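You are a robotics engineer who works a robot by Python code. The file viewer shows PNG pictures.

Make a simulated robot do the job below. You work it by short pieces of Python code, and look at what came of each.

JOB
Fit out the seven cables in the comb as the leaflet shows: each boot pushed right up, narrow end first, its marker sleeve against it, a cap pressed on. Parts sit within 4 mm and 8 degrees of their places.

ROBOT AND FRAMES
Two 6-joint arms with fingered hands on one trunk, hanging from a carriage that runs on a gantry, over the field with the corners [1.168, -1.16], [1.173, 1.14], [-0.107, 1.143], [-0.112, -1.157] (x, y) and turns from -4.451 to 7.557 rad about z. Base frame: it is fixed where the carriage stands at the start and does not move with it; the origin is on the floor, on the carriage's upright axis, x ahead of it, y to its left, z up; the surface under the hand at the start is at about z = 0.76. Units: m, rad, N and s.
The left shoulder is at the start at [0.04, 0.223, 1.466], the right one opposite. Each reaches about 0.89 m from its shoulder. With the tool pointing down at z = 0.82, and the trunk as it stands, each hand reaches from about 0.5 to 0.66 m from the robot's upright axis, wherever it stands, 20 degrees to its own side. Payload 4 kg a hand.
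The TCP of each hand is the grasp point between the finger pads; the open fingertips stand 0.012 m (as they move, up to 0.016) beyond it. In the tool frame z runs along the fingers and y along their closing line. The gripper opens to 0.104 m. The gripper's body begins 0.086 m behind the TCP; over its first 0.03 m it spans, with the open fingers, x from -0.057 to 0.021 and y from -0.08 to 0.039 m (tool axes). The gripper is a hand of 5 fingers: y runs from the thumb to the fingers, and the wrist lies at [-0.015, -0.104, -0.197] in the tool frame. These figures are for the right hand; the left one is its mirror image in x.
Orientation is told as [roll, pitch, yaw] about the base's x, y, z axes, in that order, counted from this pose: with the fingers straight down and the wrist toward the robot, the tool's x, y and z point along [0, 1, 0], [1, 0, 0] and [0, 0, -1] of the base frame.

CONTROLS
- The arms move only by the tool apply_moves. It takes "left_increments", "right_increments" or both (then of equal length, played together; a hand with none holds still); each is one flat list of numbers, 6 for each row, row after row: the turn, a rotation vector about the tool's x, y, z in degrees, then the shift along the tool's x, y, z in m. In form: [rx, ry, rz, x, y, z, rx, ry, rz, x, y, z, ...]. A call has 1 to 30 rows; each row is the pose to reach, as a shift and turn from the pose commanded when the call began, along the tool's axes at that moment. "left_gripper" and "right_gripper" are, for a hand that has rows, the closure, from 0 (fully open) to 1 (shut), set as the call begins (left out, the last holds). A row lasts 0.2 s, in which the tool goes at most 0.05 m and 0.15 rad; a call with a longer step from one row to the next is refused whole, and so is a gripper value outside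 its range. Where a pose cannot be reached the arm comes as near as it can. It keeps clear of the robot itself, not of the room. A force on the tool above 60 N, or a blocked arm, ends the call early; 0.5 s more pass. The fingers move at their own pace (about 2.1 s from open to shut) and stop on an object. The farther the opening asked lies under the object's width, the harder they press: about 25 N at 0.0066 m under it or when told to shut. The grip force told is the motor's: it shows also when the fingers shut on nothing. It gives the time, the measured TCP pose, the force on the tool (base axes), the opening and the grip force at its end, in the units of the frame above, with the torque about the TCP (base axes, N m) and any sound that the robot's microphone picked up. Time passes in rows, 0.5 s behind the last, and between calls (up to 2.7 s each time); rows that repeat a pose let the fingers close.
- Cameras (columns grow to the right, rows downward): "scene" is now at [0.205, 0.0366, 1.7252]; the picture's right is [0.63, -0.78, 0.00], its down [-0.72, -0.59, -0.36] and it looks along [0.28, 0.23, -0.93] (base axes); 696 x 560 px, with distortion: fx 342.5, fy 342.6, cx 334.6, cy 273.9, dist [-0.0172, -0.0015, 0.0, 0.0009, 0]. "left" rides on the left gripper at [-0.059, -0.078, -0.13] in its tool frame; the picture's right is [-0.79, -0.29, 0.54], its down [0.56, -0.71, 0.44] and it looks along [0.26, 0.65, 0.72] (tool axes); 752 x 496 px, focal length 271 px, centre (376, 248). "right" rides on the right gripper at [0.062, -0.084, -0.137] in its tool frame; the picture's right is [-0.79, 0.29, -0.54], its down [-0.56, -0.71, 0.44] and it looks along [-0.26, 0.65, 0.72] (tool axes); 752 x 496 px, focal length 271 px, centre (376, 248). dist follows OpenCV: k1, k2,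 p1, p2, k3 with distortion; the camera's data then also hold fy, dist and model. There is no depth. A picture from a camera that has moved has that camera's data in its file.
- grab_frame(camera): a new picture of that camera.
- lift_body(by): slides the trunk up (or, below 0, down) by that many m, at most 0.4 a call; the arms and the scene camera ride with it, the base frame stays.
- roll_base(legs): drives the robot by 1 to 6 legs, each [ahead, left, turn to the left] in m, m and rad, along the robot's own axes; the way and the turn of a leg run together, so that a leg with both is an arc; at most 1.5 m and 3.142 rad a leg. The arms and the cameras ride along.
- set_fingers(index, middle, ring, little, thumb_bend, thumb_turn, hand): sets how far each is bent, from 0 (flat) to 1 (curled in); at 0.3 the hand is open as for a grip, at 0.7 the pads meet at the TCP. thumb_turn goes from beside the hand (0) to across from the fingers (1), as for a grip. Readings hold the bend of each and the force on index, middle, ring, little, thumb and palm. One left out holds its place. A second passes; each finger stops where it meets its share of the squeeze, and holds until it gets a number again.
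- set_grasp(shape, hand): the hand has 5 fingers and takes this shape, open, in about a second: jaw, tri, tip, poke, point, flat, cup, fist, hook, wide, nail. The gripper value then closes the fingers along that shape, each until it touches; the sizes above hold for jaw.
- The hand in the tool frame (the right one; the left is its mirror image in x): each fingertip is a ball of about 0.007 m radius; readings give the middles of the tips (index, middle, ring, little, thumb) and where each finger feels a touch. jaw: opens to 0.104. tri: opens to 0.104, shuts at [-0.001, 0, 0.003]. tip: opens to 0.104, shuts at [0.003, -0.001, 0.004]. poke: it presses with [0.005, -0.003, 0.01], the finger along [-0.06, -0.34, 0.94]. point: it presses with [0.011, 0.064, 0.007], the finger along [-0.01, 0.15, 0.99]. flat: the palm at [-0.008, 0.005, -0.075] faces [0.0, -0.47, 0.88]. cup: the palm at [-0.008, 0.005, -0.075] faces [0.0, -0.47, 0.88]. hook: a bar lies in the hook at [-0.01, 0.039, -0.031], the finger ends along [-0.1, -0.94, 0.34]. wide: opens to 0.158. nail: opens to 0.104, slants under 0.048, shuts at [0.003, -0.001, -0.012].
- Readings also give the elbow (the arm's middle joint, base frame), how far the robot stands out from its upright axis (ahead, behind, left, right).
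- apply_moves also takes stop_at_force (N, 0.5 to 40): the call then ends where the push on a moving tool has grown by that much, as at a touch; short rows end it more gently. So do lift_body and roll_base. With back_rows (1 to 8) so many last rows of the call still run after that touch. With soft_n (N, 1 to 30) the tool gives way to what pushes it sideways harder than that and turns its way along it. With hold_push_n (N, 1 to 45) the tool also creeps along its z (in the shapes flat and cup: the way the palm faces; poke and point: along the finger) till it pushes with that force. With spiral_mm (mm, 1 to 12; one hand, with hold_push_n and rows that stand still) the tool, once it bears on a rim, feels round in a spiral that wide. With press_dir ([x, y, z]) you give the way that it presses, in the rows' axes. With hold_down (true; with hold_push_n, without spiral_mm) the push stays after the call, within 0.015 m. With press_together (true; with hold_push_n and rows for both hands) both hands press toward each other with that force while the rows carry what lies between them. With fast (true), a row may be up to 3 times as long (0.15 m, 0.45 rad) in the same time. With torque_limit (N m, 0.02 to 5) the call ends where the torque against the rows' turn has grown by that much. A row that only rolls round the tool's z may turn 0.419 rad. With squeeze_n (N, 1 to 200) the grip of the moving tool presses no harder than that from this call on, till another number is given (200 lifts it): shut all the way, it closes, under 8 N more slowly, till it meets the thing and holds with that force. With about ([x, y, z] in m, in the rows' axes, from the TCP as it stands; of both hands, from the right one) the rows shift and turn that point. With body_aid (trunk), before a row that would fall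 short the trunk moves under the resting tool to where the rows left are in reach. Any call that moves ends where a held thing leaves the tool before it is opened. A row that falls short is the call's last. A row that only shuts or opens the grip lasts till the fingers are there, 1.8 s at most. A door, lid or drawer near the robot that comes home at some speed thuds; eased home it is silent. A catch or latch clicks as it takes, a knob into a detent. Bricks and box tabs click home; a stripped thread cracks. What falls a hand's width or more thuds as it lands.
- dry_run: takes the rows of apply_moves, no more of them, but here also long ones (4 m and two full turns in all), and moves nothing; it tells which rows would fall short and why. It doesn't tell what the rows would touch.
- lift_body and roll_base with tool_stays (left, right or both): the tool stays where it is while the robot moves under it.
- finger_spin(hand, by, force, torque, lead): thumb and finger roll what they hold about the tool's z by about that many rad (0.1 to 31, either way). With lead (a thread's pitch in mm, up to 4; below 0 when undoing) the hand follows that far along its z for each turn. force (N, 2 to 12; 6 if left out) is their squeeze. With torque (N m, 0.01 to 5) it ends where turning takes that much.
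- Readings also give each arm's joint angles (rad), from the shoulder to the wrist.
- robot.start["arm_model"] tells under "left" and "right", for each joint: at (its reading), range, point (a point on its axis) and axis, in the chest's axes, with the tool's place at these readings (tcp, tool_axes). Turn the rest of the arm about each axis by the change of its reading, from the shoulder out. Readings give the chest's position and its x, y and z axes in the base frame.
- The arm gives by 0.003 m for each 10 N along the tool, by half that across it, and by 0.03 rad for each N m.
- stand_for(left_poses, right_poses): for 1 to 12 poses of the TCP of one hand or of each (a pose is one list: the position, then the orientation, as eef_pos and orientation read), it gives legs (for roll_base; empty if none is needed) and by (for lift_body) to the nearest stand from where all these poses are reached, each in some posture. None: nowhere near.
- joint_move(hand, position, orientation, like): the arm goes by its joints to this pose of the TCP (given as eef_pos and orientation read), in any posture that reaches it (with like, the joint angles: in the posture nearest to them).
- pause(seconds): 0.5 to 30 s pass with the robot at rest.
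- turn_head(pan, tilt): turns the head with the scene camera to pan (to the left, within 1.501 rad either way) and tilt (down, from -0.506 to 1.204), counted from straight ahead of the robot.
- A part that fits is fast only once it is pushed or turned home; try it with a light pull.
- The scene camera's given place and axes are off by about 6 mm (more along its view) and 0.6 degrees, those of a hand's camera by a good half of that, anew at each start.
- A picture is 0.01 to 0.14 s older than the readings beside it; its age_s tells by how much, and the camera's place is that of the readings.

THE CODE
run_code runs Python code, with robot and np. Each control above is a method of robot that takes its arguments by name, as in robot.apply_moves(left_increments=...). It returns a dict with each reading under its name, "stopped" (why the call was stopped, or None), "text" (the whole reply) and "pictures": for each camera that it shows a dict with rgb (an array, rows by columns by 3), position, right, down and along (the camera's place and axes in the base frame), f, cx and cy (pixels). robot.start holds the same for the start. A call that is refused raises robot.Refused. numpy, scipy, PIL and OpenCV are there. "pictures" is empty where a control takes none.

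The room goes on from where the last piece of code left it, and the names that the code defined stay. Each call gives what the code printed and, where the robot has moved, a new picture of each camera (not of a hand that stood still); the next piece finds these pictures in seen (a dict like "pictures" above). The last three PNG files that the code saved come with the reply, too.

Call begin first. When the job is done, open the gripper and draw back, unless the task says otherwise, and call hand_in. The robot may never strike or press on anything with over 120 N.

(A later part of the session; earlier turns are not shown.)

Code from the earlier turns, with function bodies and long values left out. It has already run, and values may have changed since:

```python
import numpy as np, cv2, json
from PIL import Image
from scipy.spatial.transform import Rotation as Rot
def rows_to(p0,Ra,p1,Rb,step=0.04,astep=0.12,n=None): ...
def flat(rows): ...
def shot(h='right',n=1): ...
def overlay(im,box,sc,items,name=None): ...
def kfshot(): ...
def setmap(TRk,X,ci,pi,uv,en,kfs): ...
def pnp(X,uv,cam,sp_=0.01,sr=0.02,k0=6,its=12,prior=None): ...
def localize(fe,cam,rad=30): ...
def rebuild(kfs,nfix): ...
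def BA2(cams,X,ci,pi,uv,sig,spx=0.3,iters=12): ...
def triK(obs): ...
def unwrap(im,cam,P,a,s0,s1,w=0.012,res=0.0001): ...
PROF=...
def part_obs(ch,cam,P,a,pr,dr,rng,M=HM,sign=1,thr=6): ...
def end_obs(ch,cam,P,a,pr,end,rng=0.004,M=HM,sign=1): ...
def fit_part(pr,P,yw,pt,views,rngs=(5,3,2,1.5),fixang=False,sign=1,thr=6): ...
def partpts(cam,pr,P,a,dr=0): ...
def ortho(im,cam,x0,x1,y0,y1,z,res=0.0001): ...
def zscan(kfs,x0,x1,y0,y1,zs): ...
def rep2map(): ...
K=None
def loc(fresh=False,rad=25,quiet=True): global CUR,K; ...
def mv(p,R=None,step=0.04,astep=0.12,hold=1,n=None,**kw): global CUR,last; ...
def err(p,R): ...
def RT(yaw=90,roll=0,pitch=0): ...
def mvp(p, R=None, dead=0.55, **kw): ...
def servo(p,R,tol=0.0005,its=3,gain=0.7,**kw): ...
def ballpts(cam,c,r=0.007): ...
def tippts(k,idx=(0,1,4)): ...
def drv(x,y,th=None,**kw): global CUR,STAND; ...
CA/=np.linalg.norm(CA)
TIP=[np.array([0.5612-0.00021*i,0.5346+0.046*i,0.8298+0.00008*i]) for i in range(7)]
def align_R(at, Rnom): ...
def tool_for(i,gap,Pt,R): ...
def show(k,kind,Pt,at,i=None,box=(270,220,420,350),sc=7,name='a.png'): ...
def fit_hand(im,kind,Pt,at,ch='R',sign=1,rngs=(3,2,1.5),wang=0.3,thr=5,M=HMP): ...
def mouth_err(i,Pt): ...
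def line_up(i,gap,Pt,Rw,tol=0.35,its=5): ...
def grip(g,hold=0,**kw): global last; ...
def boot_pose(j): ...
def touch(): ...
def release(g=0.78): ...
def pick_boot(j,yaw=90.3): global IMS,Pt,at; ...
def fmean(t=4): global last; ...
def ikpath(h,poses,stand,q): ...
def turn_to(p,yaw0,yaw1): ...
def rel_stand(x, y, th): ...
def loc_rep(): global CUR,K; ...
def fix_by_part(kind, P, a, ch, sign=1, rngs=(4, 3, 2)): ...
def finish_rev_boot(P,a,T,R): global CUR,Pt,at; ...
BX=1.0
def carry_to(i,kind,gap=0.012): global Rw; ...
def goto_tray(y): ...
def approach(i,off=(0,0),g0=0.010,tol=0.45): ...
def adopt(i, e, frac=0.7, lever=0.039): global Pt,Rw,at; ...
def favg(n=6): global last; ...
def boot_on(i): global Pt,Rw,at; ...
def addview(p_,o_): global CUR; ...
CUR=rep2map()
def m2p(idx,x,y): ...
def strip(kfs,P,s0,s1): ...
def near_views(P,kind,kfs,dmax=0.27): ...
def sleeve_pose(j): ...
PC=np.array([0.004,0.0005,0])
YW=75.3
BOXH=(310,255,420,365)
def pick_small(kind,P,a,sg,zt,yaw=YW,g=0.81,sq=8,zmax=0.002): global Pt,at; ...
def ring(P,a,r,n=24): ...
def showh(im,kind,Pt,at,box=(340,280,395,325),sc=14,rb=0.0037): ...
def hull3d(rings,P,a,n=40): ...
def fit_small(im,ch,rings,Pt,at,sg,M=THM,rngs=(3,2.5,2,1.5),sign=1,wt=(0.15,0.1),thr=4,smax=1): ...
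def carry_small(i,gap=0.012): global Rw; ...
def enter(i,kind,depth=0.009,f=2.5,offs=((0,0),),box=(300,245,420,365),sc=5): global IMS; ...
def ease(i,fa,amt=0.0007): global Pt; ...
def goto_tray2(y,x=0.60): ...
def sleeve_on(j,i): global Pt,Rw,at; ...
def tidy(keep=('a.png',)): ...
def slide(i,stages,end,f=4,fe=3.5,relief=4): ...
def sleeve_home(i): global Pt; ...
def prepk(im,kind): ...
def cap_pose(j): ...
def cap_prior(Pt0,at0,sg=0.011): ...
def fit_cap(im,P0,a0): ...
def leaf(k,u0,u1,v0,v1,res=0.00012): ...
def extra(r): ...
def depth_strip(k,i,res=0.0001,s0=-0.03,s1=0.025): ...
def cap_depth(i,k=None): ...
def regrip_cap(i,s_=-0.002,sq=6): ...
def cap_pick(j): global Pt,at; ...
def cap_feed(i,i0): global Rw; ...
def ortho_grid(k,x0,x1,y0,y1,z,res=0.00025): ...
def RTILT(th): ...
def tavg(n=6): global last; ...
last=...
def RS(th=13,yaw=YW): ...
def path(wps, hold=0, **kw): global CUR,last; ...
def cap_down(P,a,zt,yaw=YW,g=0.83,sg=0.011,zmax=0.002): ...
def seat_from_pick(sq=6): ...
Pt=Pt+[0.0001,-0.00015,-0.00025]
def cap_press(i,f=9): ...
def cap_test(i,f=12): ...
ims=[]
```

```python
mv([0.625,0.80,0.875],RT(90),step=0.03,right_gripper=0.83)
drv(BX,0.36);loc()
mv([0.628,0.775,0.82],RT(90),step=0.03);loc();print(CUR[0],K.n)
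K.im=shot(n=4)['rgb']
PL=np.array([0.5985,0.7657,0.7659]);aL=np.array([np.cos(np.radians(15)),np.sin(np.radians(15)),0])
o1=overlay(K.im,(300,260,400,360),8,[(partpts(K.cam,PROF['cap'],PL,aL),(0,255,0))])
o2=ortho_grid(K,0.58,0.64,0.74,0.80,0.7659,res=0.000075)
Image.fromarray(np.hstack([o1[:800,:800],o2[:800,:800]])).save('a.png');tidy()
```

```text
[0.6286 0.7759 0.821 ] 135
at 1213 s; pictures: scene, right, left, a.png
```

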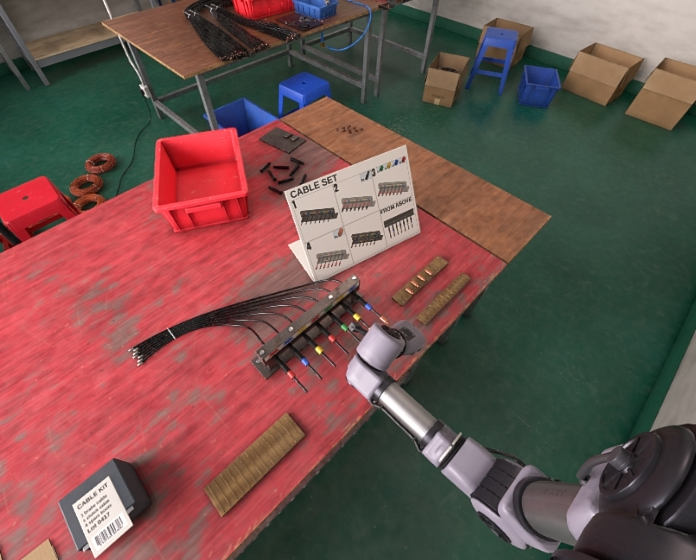

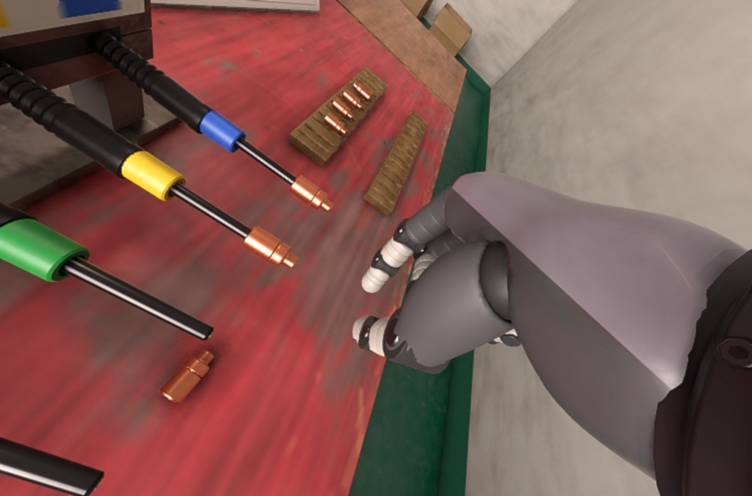

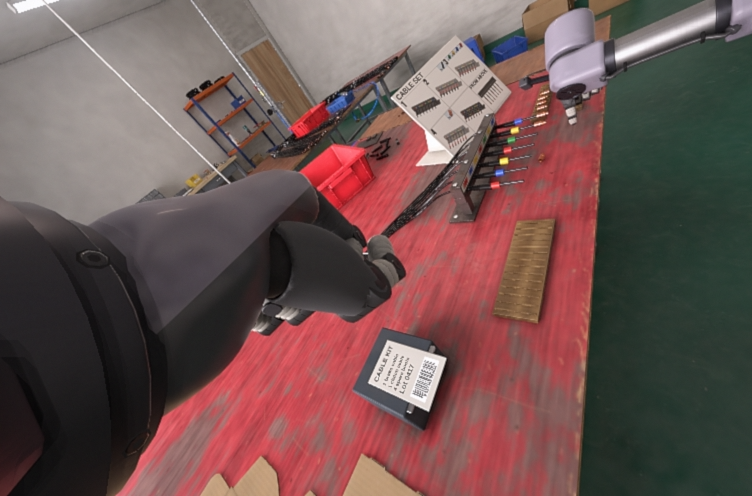

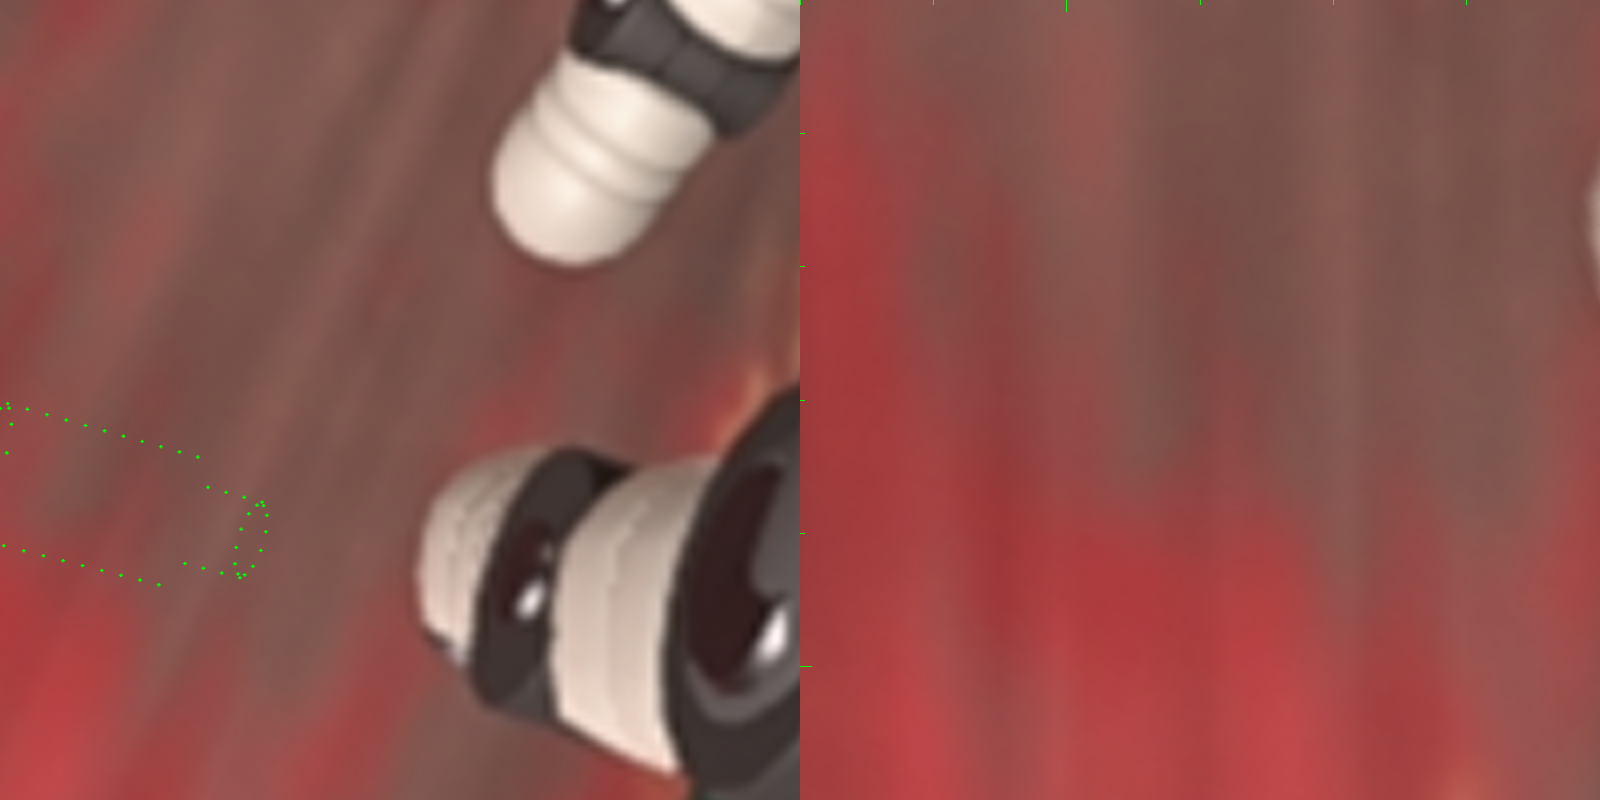

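```python
print(extra(last))
oo=[]
for t_ in range(3):
    loc();oo.append(ortho_grid(K,0.50,0.62,0.65,0.79,0.7659,res=0.00025));r=robot.pause(seconds=2);print(r['time_s'],extra(r))
Image.fromarray(np.hstack(oo)).save('a.png');tidy()
```

```text
{}
1215.3 {'left_mean force': [0.04, 0.0, -0.16], 'right_mean force': [0.04, -0.16, -0.07]}
1217.3 {'left_mean force': [-0.04, 0.16, 0.12], 'right_mean force': [0.07, 0.14, 0.03]}
1219.3 {'left_mean force': [-0.12, 0.09, 0.01], 'right_mean force': [0.06, 0.04, -0.07]}
at 1219 s; pictures: scene, a.png
```

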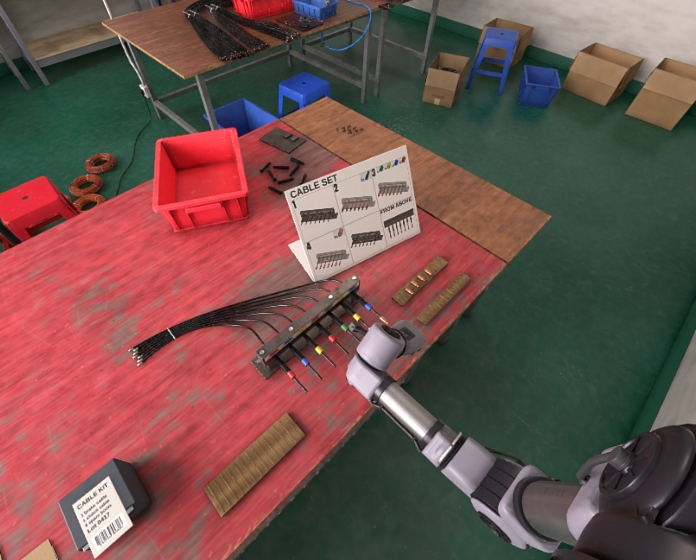

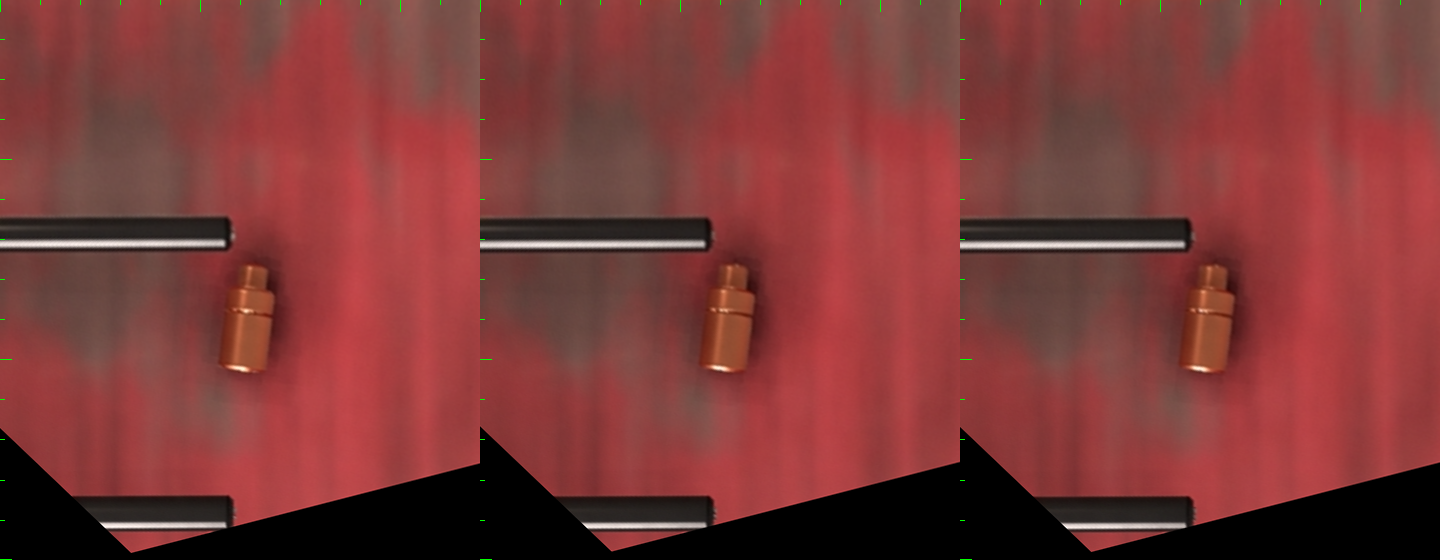

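```python
PL=np.array([0.5608,0.6977,0.7659]);aL=np.array([np.cos(np.radians(83)),np.sin(np.radians(83)),0])
Rt=Rot.from_rotvec(aL*np.radians(32)).as_matrix()@RT(72)
Cc=PL+aL*0.013
mv([0.63,0.74,0.84],RT(80),step=0.03,right_gripper=0.66,hold=3)
drv(BX,0.27);loc()
ft=np.array(last['right_fingertips'])[[0,4]];print(ft,last['right_gripper_width'])
mid=ft.mean(0)+[0,0.0008,0.0005];Tt=Cc+[0,0,0.003]-Rt@mid;print(Tt,(Rt@(ft[0]-ft[1])))
pre=Tt-Rt[:,2]*0.075
mv(pre,Rt,step=0.03);loc();print(err(pre,Rt),K.n)
pre=Tt-Rt[:,2]*0.02
mv(pre,Rt,step=0.005,stop_at_force=3);loc();print(err(pre,Rt),K.n)
overlay(K.im,(290,235,440,375),6,[(partpts(K.cam,PROF['cap'],PL,aL),(0,255,0))],'a.png');tidy()
```

```text
[[ 0.0085  0.0234  0.004 ]
 [ 0.0001 -0.0252  0.0024]] 0.0339
[0.5678 0.7092 0.7698] [ 0.006   0.0489 -0.0019]
(array([-0.3142, -0.0577, -0.0409]), array([-0.3537,  0.2408,  0.281 ])) 237
(array([0.0263, 0.3008, 0.4657]), array([ 0.0665, -0.2656, -0.1908])) 159
at 1226 s; pictures: scene, right, left, a.png
```

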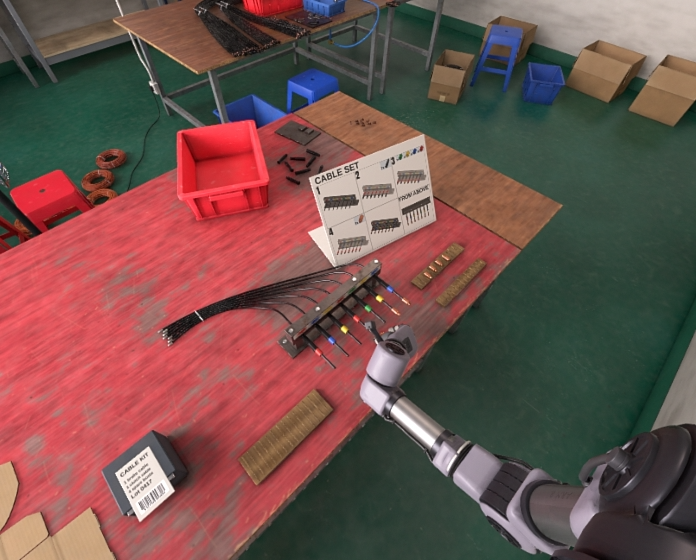

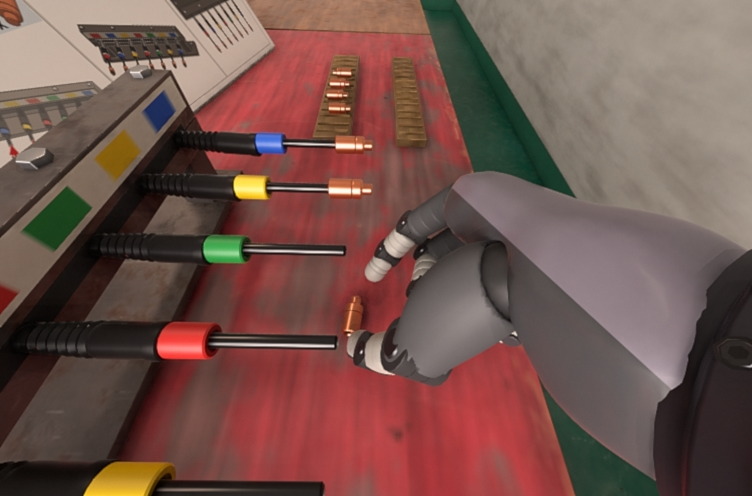

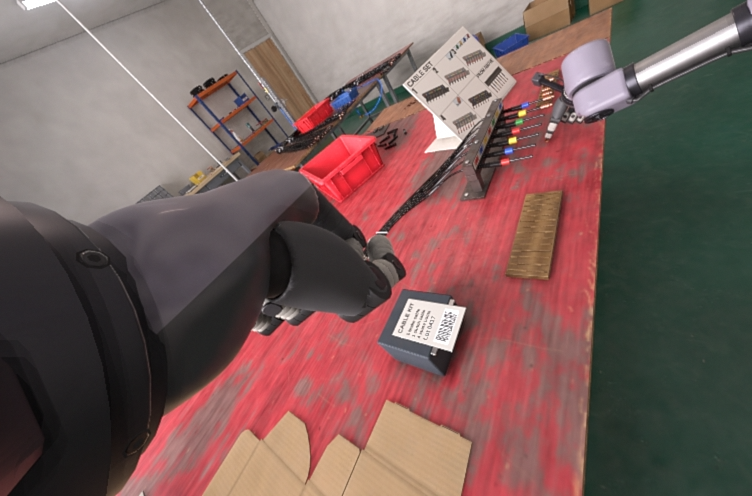

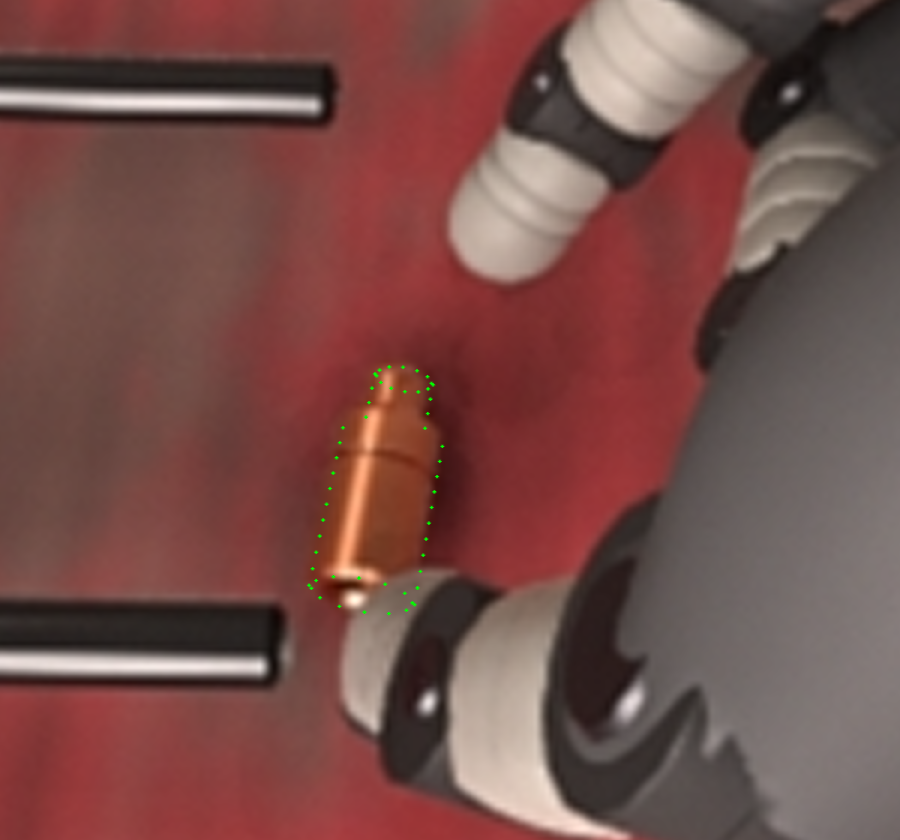

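```python
servo(Tt+[0,0,0.004],Rt,step=0.004,tol=0.0006,its=2,stop_at_force=2.5)
mvp(Tt-[0,0,0.003],Rt,step=0.001,stop_at_force=2.0);loc();print(err(Tt,Rt),touch(),last['right_finger forces'])
i0=overlay(K.im,BOXH,5,[(partpts(K.cam,PROF['cap'],PL,aL),(0,255,0))])
grip(1.0,hold=4,squeeze_n=3);loc();print(err(Tt,Rt),touch(),last['right_finger forces'],last['right_gripper_width'])
i1=overlay(K.im,BOXH,5,[(partpts(K.cam,PROF['cap'],PL,aL),(0,255,0))])
Image.fromarray(np.hstack([i0,i1])).save('a.png');tidy()
def dry(p,R,n=8):
    rows=rows_to(CUR[0],CUR[1],np.array(p,float),R,1,10,n);return robot.dry_run(right_increments=flat(rows))['text'][:400]
for dy in (-30,-45,-60,-83):
    Rz=Rot.from_rotvec([0,0,np.radians(dy)]).as_matrix();print(dy,dry([0.625,0.71,CUR[0][2]],Rz@Rt))
```

```text
STOPPED: stopped in row 5 (right hand): the force on the tool changed by as much as was asked; the commanded pose now lies on the row's line, as far along as the tool got
(array([ 0.4414, -0.0393,  1.2385]), array([ 0.0816, -0.2663, -0.1956])) [[0.0035, 0.0255, 0.0124], None, None, None, None] [0.7, 0.1, 0.1, 0.0, 0.0, 0.1]
(array([0.2923, 0.1455, 1.6536]), array([ 0.0449, -0.2513, -0.2222])) [[0.0061, 0.0135, 0.0064], None, None, None, [-0.001, -0.0147, 0.0048]] [2.9, 0.0, 0.1, 0.0, 4.0, 0.1] 0.0185
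-30 every row is in reach
right fingertips at the last pose, as now bent (base frame): [[0.633, 0.729, 0.769], [0.651, 0.684, 0.811], [0.661, 0.67, 0.809], [0.671, 0.655, 0.806], [0.612, 0.699, 0.77]]
-45 every row is in reach
right fingertips at the last pose, as now bent (base frame): [[0.638, 0.726, 0.769], [0.643, 0.678, 0.811], [0.65, 0.662, 0.809], [0.655, 0.646, 0.806], [0.609, 0.703, 0.77]]
-60 right hand would fall short: row 7, 8 (row 7: joint 6 at its end (1 is at the shoulder); short by 0.003 m and 0.07 rad; another posture of the arm reaches the last pose; with body_aid the robot looks for a place from which the rows are in reach)
right fingertips at the last pose, as now bent (base frame): [[0.641, 0.723, 0.769], [0.635, 0.675, 0.811], [0.636, 0.658, 0.809], [0.637, 0.64, 0.806], [
-83 right hand would fall short: row 5, 6, 7, 8 (row 5: joint 6 at its end (1 is at the shoulder); short by 0.002 m and 0.052 rad; another posture of the arm reaches the last pose; with body_aid the robot looks for a place from which the rows are in reach)
right fingertips at the last pose, as now bent (base frame): [[0.645, 0.716, 0.769], [0.62, 0.674, 0.811], [0.615, 0.658, 0.809], [0.609, 0.642, 0.
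at 1231 s; pictures: scene, right, a.png
```

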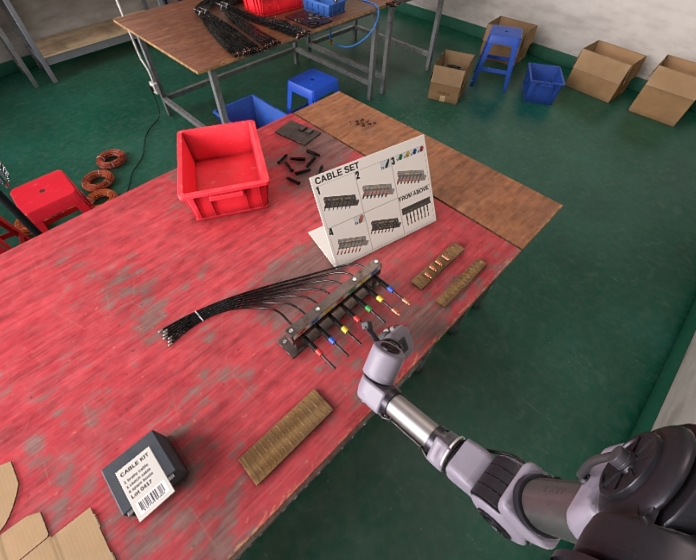

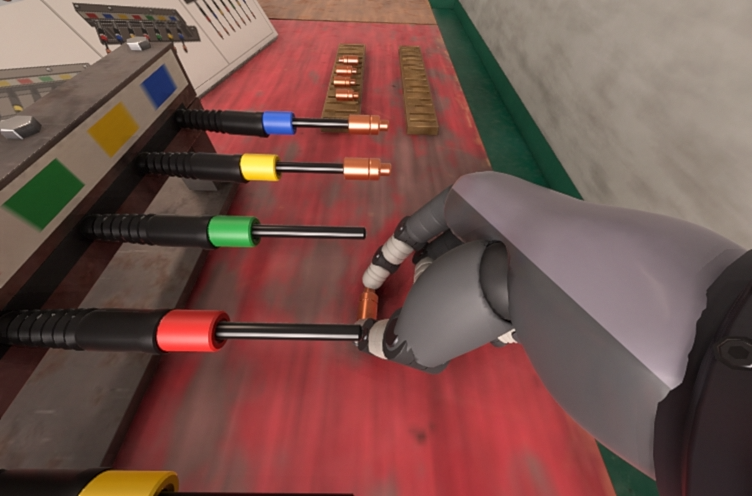

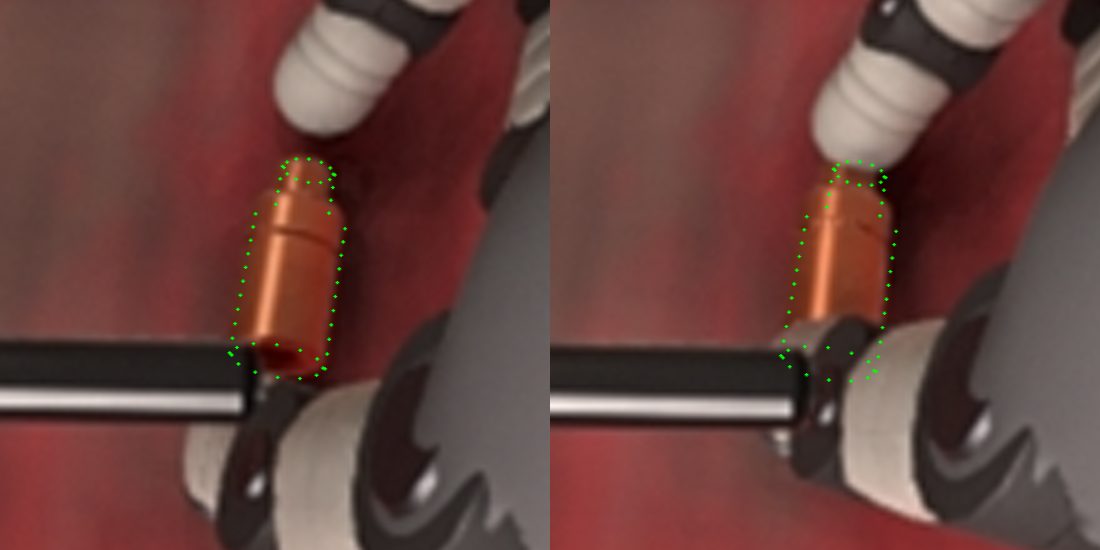

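```python
p0,R0=CUR[0].copy(),CUR[1].copy();cl=R0.T@(Cc-p0)
C1=Cc+[0.052,0.0,0.0008];Rz=Rot.from_rotvec([0,0,np.radians(-45)]).as_matrix();R1=Rz@R0
path([(p0+[0.002,0,0.0008],R0,1),(C1-R0@cl,R0,8),(C1-R1@cl,R1,10)],hold=1,stop_at_force=4);print(touch(),last['right_gripper_width'])
loc();print(K.n,CUR[0]+CUR[1]@cl,C1)
i0=overlay(K.im,BOXH,5,[])
assert last['right_gripper_width']>0.012
grip(0.72,hold=2);grip(0.64,hold=1)
mv(CUR[0]+[0,0,0.025],step=0.004);loc();i1=overlay(K.im,BOXH,5,[])
Image.fromarray(np.hstack([i0,i1])).save('a.png');tidy()
```

```text
STOPPED stopped in row 5 (right hand): the held thing left the tool; the commanded pose is now the measured one
[None, None, None, None, [-0.0048, -0.0127, 0.0108]] 0.0073
Traceback (most recent call last):
  File "code112", line 4, in <module>
    loc();print(K.n,CUR[0]+CUR[1]@cl,C1)
    ~~~^^
  File "code27", line 13, in loc
    k.cam,n,sd=localize(k.fe,tool2cam(*g),rad);k.n=n;k.sd=sd
               ~~~~~~~~^^^^^^^^^^^^^^^^^^^^^^^
  File "code22", line 33, in localize
    best=S.argmax(0);sc=S.max(0);ks=np.where(sc>th)[0]
ValueError: attempt to get argmax of an empty sequence
at 1233 s; pictures: scene, right
```

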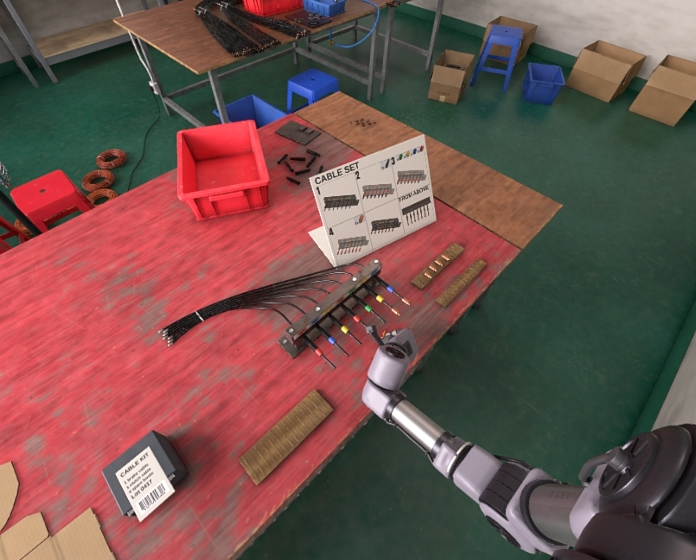

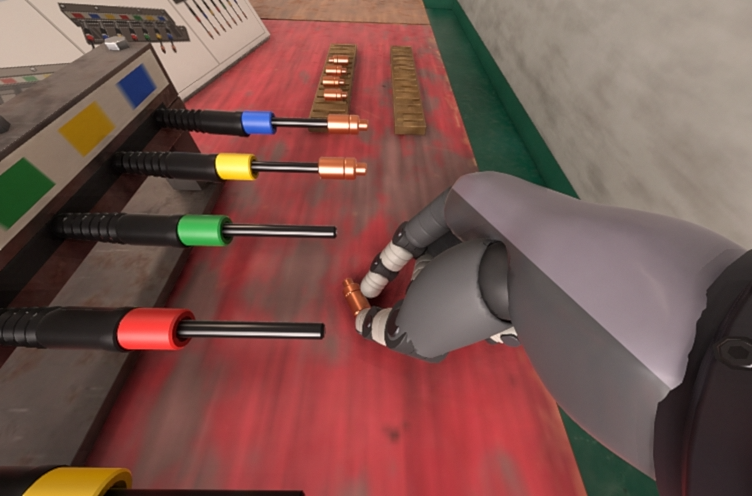

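```python
R0=np.array([[0,1.,0],[1,0,0],[0,0,-1]])
CUR=rep2map();loc();print(CUR[0],K.n,err(CUR[0],Rt))
mv(CUR[0]+[0.001,0,0.012],step=0.002,hold=0);mv(CUR[0]+[0.02,0,0.012],step=0.01,right_gripper=0.66,hold=3);loc()
K.im=shot(n=3)['rgb']
Image.fromarray(ortho_grid(K,0.53,0.61,0.67,0.75,0.7659,res=0.0001)).save('a.png');tidy()
```

```text
[0.5816 0.7089 0.7717] 93 (array([0., 0., 0.]), array([ 0.0585, -0.2217, -0.1838]))
at 1236 s; pictures: scene, right, a.png
```

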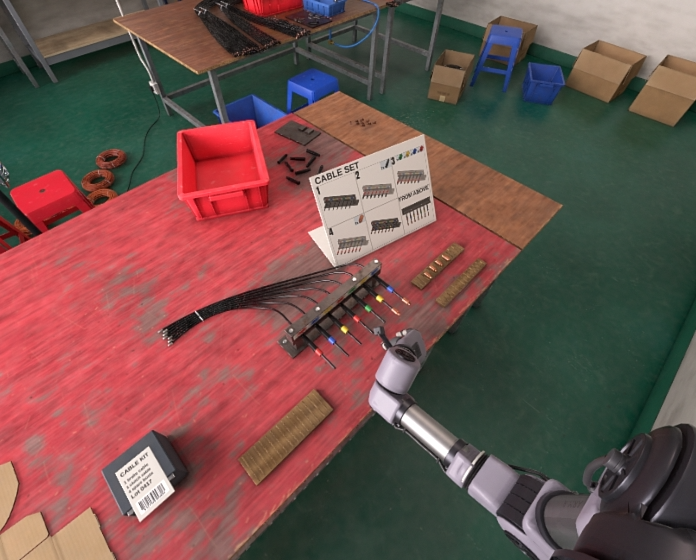

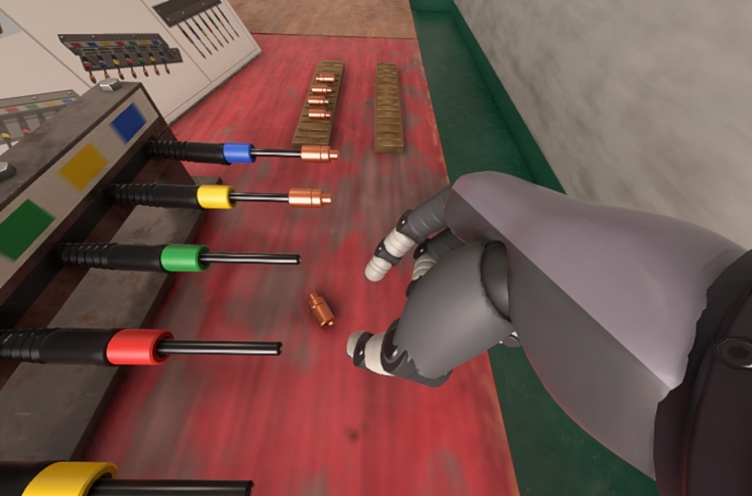

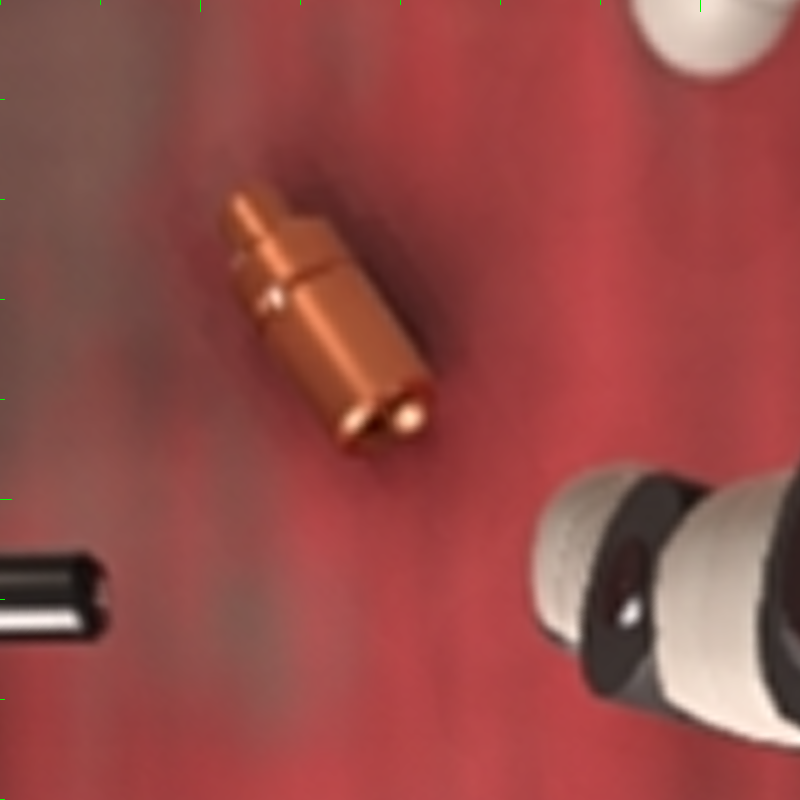

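```python
def dirv(d): return np.array([np.cos(np.radians(d)),np.sin(np.radians(d)),0])
PL=np.array([0.5683,0.7080,0.7659]);aL=dirv(121.7);Cc=PL+aL*0.0095
phi=56;Rt=Rot.from_rotvec(dirv(phi)*np.radians(39)).as_matrix()@RT(phi-12)
grip(0.78,hold=2);ft=np.array(last['right_fingertips'])[[0,4]];print(ft,last['right_gripper_width'])
mid=ft.mean(0)+[0,0.0008,0.0005];Tt=Cc+[0,0,0.004]-Rt@mid;print(Tt,(Rt@(ft[0]-ft[1])))
print(dry(Tt,Rt))
pre=Tt+[0.035,-0.01,0.018]
mv(pre,Rt,step=0.01,astep=0.08,stop_at_force=4);loc();print(err(pre,Rt),K.n)
pre=Tt+[0.008,-0.003,0.014]
mv(pre,Rt,step=0.002,stop_at_force=2.2);loc();print(err(pre,Rt),K.n)
overlay(K.im,(290,235,440,375),6,[(partpts(K.cam,PROF['cap'],PL,aL),(0,255,0))],'a.png');tidy()
```

```text
[[ 0.0068  0.0177  0.0045]
 [-0.0002 -0.019   0.0022]] 0.0237
[0.5669 0.7126 0.7709] [ 0.0202  0.0314 -0.0023]
every row is in reach
right fingertips at the last pose, as now bent (base frame): [[0.574, 0.731, 0.77], [0.594, 0.687, 0.802], [0.605, 0.672, 0.798], [0.615, 0.658, 0.794], [0.553, 0.7, 0.771]]
(array([-0.3607, -0.1355,  0.1809]), array([0.0674, 0.1847, 0.2347])) 105
(array([-1.1117,  0.1315, -0.1273]), array([ 0.0643,  0.2247, -0.2554])) 122
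at 1243 s; pictures: scene, right, a.png
```

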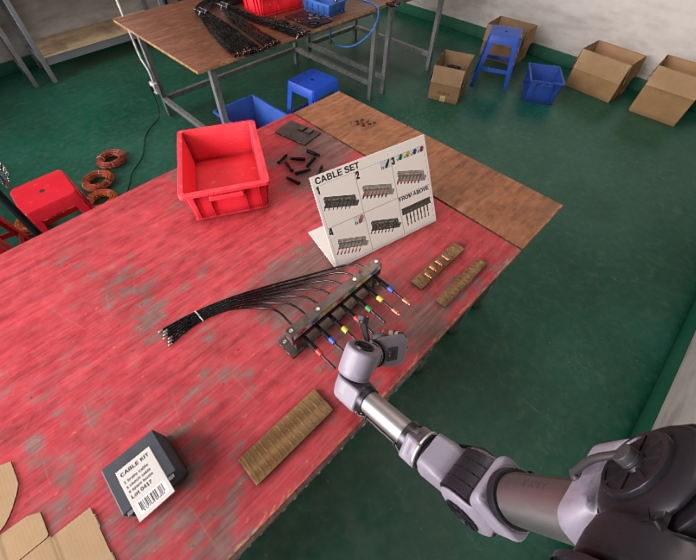

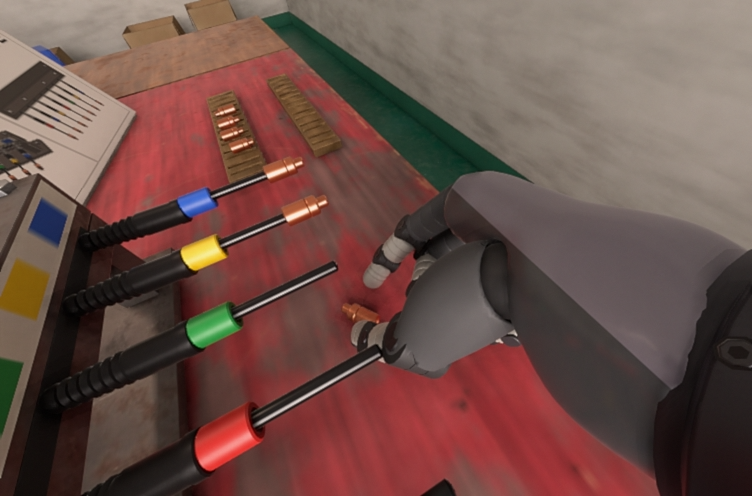

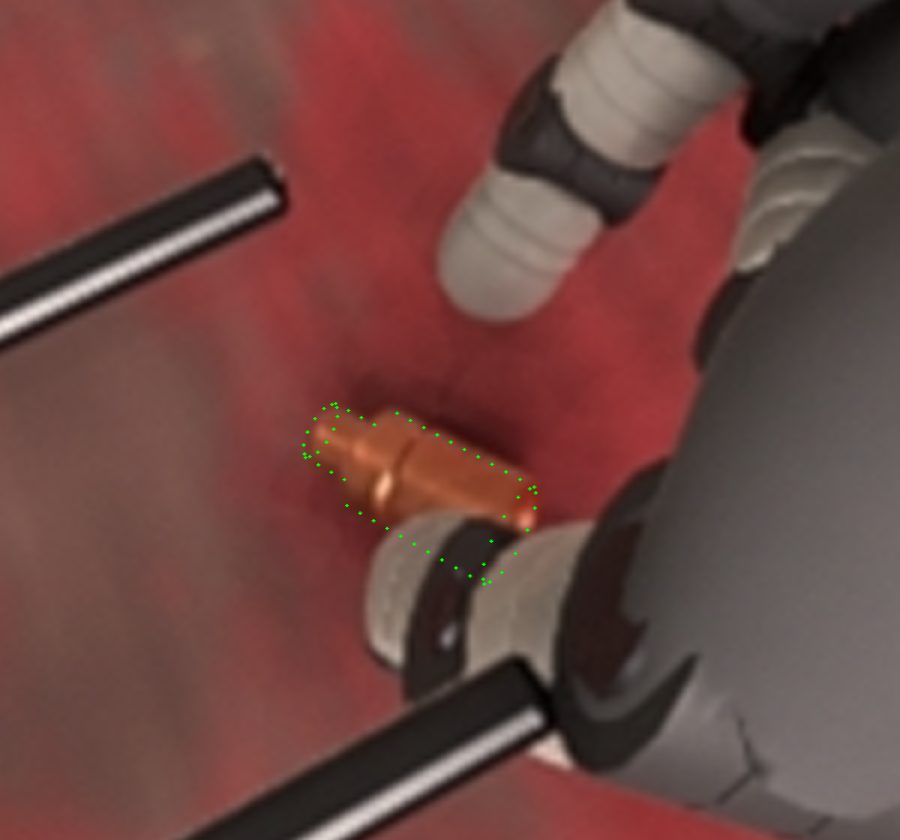

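```python
print('cable3 tip in tool',Rt.T@(TIP[3]-Tt))
mvp(Tt+[0,0,0.005],Rt,step=0.0015,stop_at_force=2.2);loc();print(err(Tt,Rt),last['stopped'])
assert not last['stopped']
mvp(Tt-[0,0,0.003],Rt,step=0.001,stop_at_force=2.0);loc();print(err(Tt,Rt),touch(),last['right_finger forces'])
i0=overlay(K.im,BOXH,4,[(partpts(K.cam,PROF['cap'],PL,aL),(0,255,0))])
assert CUR[0][2]<Tt[2]+0.002
grip(1.0,hold=4,squeeze_n=4);print(touch(),last['right_finger forces'],last['right_gripper_width'])
i1=overlay(shot()['rgb'],BOXH,4,[])
if last['right_gripper_width']>0.005:
    pa,Ra=CUR[0].copy(),CUR[1].copy()
    path([(pa+[0,0,0.002],Ra,1),(pa+[0.055,-0.012,0.002],Ra,7),(pa+[0.055,-0.012,0.0005],Ra,1)],hold=1);print(touch(),last['right_gripper_width'])
    grip(0.8,hold=2)
loc();i2=overlay(K.im,BOXH,4,[])
Image.fromarray(np.hstack([i0,i1,i2])).save('a.png');tidy()
```

```text
cable3 tip in tool [ 0.0157 -0.0409 -0.0568]
(array([ 1.3451, -0.1296,  4.7994]), array([ 0.073 ,  0.2079, -0.2218])) None
STOPPED: stopped in row 8 (right hand): the force on the tool changed by as much as was asked; the commanded pose now lies on the row's line, as far along as the tool got
(array([-0.0555,  0.2967, -1.0226]), array([ 0.087 ,  0.1785, -0.2917])) [[0.0026, 0.0185, 0.0127], None, None, None, None] [0.5, 0.0, 0.0, 0.0, 0.0, 0.0]
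[[0.0038, 0.0048, 0.0065], None, None, None, [-0.0008, -0.008, 0.0056]] [3.1, 0.0, 0.0, 0.0, 4.2, 0.0] 0.0055
[[0.0043, 0.0034, 0.0061], None, None, None, [-0.0006, -0.0047, 0.0053]] 0.0072
at 1252 s; pictures: scene, right, a.png
```

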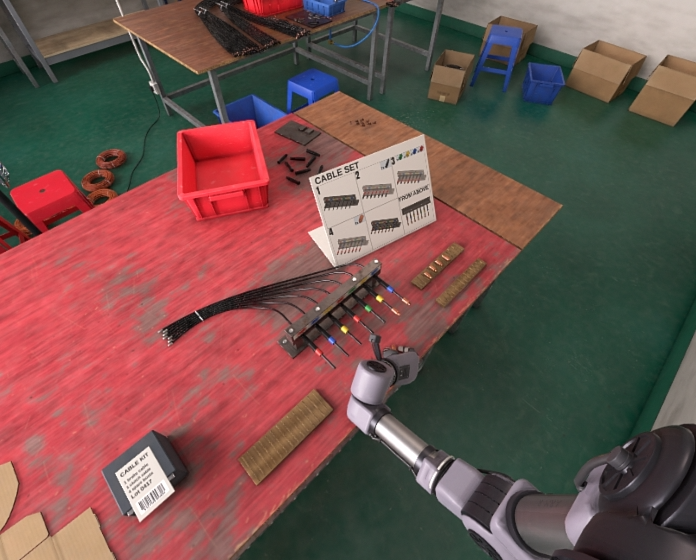

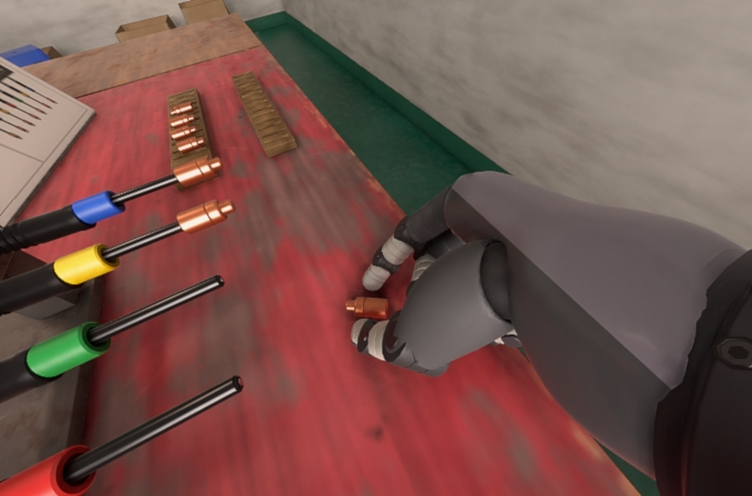

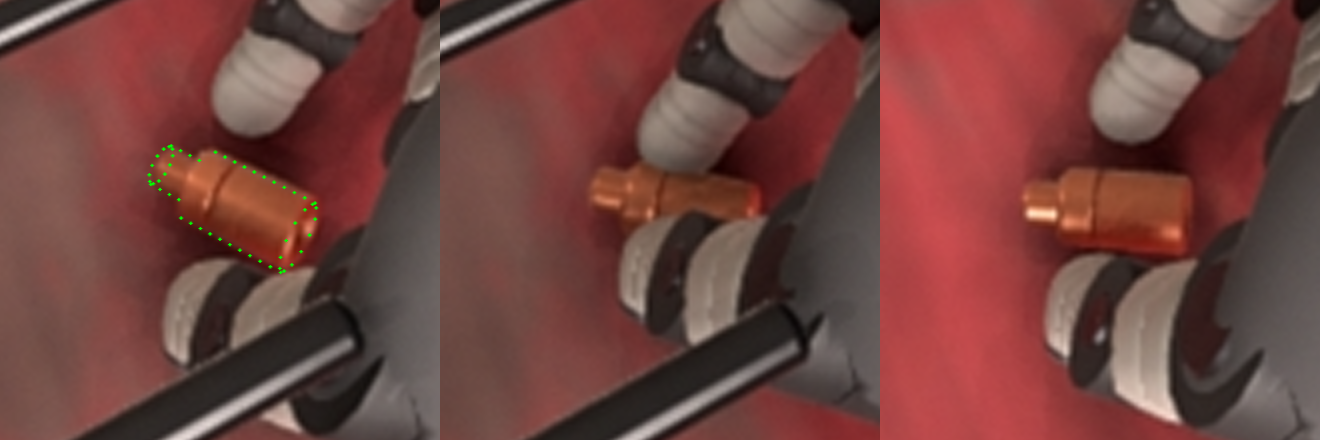

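```python
mv(CUR[0]+[0,0,0.02],step=0.004,hold=0)
mv([0.628,0.708,0.805],RT(44),step=0.01,astep=0.1,right_gripper=0.83,stop_at_force=4);loc();print(K.n,err(np.array([0.628,0.708,0.805]),RT(44)))
K.im=shot(n=3)['rgb']
Image.fromarray(ortho_grid(K,0.58,0.66,0.66,0.74,0.7659,res=0.0001)).save('a.png');tidy()
```

```text
LOC weak 18 [0.1972 0.2344 0.305 ] 0.0021985365986952683
18 (array([0.6748, 0.8119, 0.0552]), array([ 0.0516, -0.5949, -0.0479]))
at 1256 s; pictures: scene, right, a.png
```

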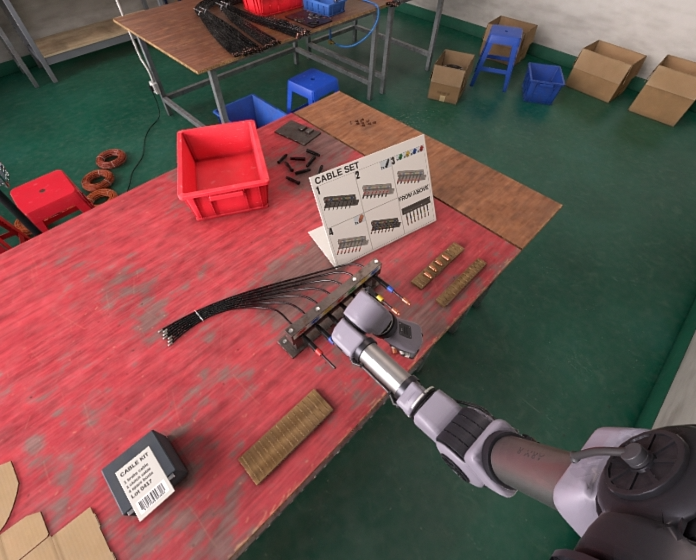

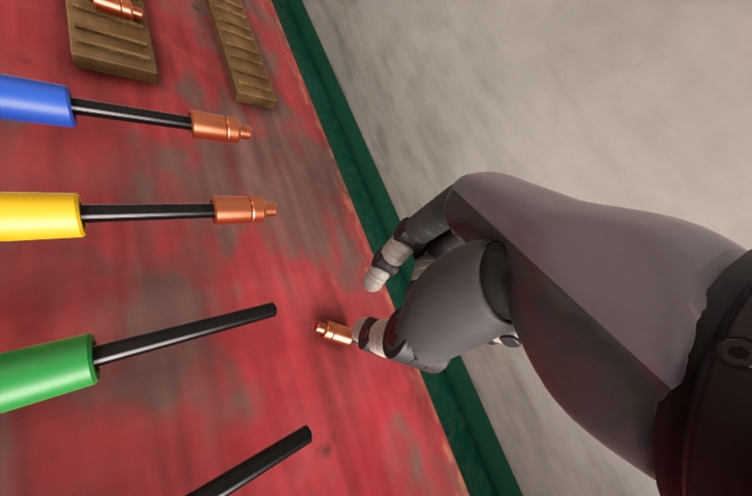

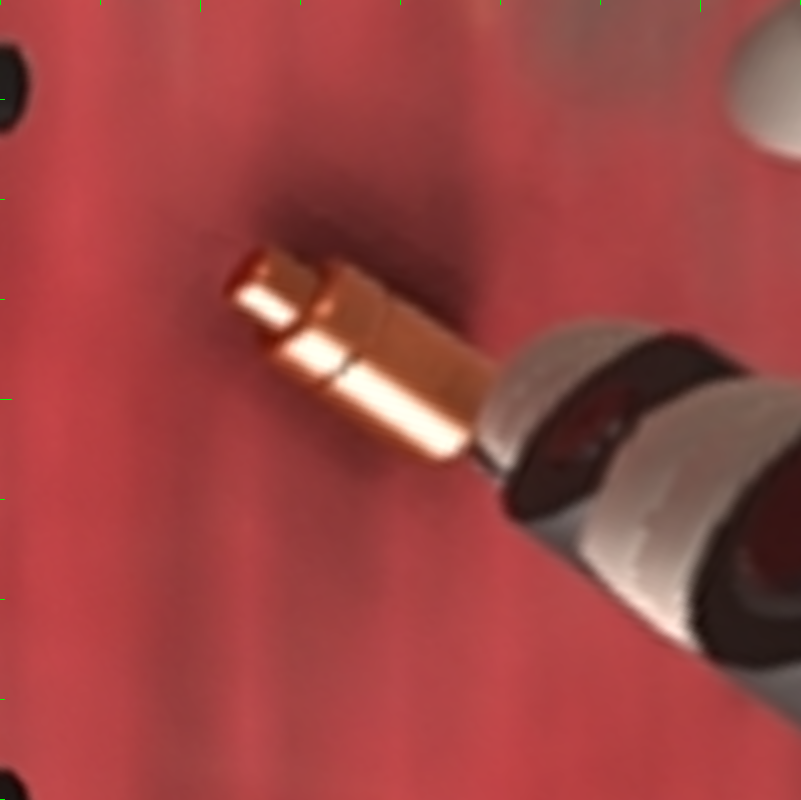

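```python
aL=dirv(146);PL=np.array([0.6050,0.7128,0.7659])-aL*0.026
Rp=RT(41.5);Tp=PL+aL*0.0105-Rp@PC;Tp[2]=0.7735
mv(Tp+[0,0,0.011],Rp,step=0.005,stop_at_force=3);loc_rep();CUR=rep2map();print(err(Tp,Rp))
i0=overlay(K.im,BOXH,5,[(partpts(K.cam,PROF['cap'],PL,aL),(0,255,0))])
mv(Tp-[0,0,0.003],CUR[1],step=0.001,stop_at_force=2.0);loc_rep();CUR=rep2map();print(err(Tp,Rp),touch(),last['right_finger forces'])
i1=overlay(K.im,BOXH,5,[(partpts(K.cam,PROF['cap'],PL,aL),(0,255,0))])
print('cap centre in tool',CUR[1].T@(PL+aL*0.0105-CUR[0]))
Image.fromarray(np.hstack([i0,i1])).save('a.png');tidy()
```

```text
(array([ 0.507 , -0.2477, 10.1532]), array([ 0.0567, -0.026 ,  0.0482]))
STOPPED: stopped in row 15 (right hand): the force on the tool changed by as much as was asked; the commanded pose now lies on the row's line, as far along as the tool got
(array([-0.3116, -0.0259, -1.4451]), array([ 0.0567, -0.026 ,  0.0482])) None [0.1, 0.0, 0.0, 0.1, 0.0, 0.0]
cap centre in tool [0.0038 0.0007 0.0062]
at 1261 s; pictures: scene, right, a.png
```

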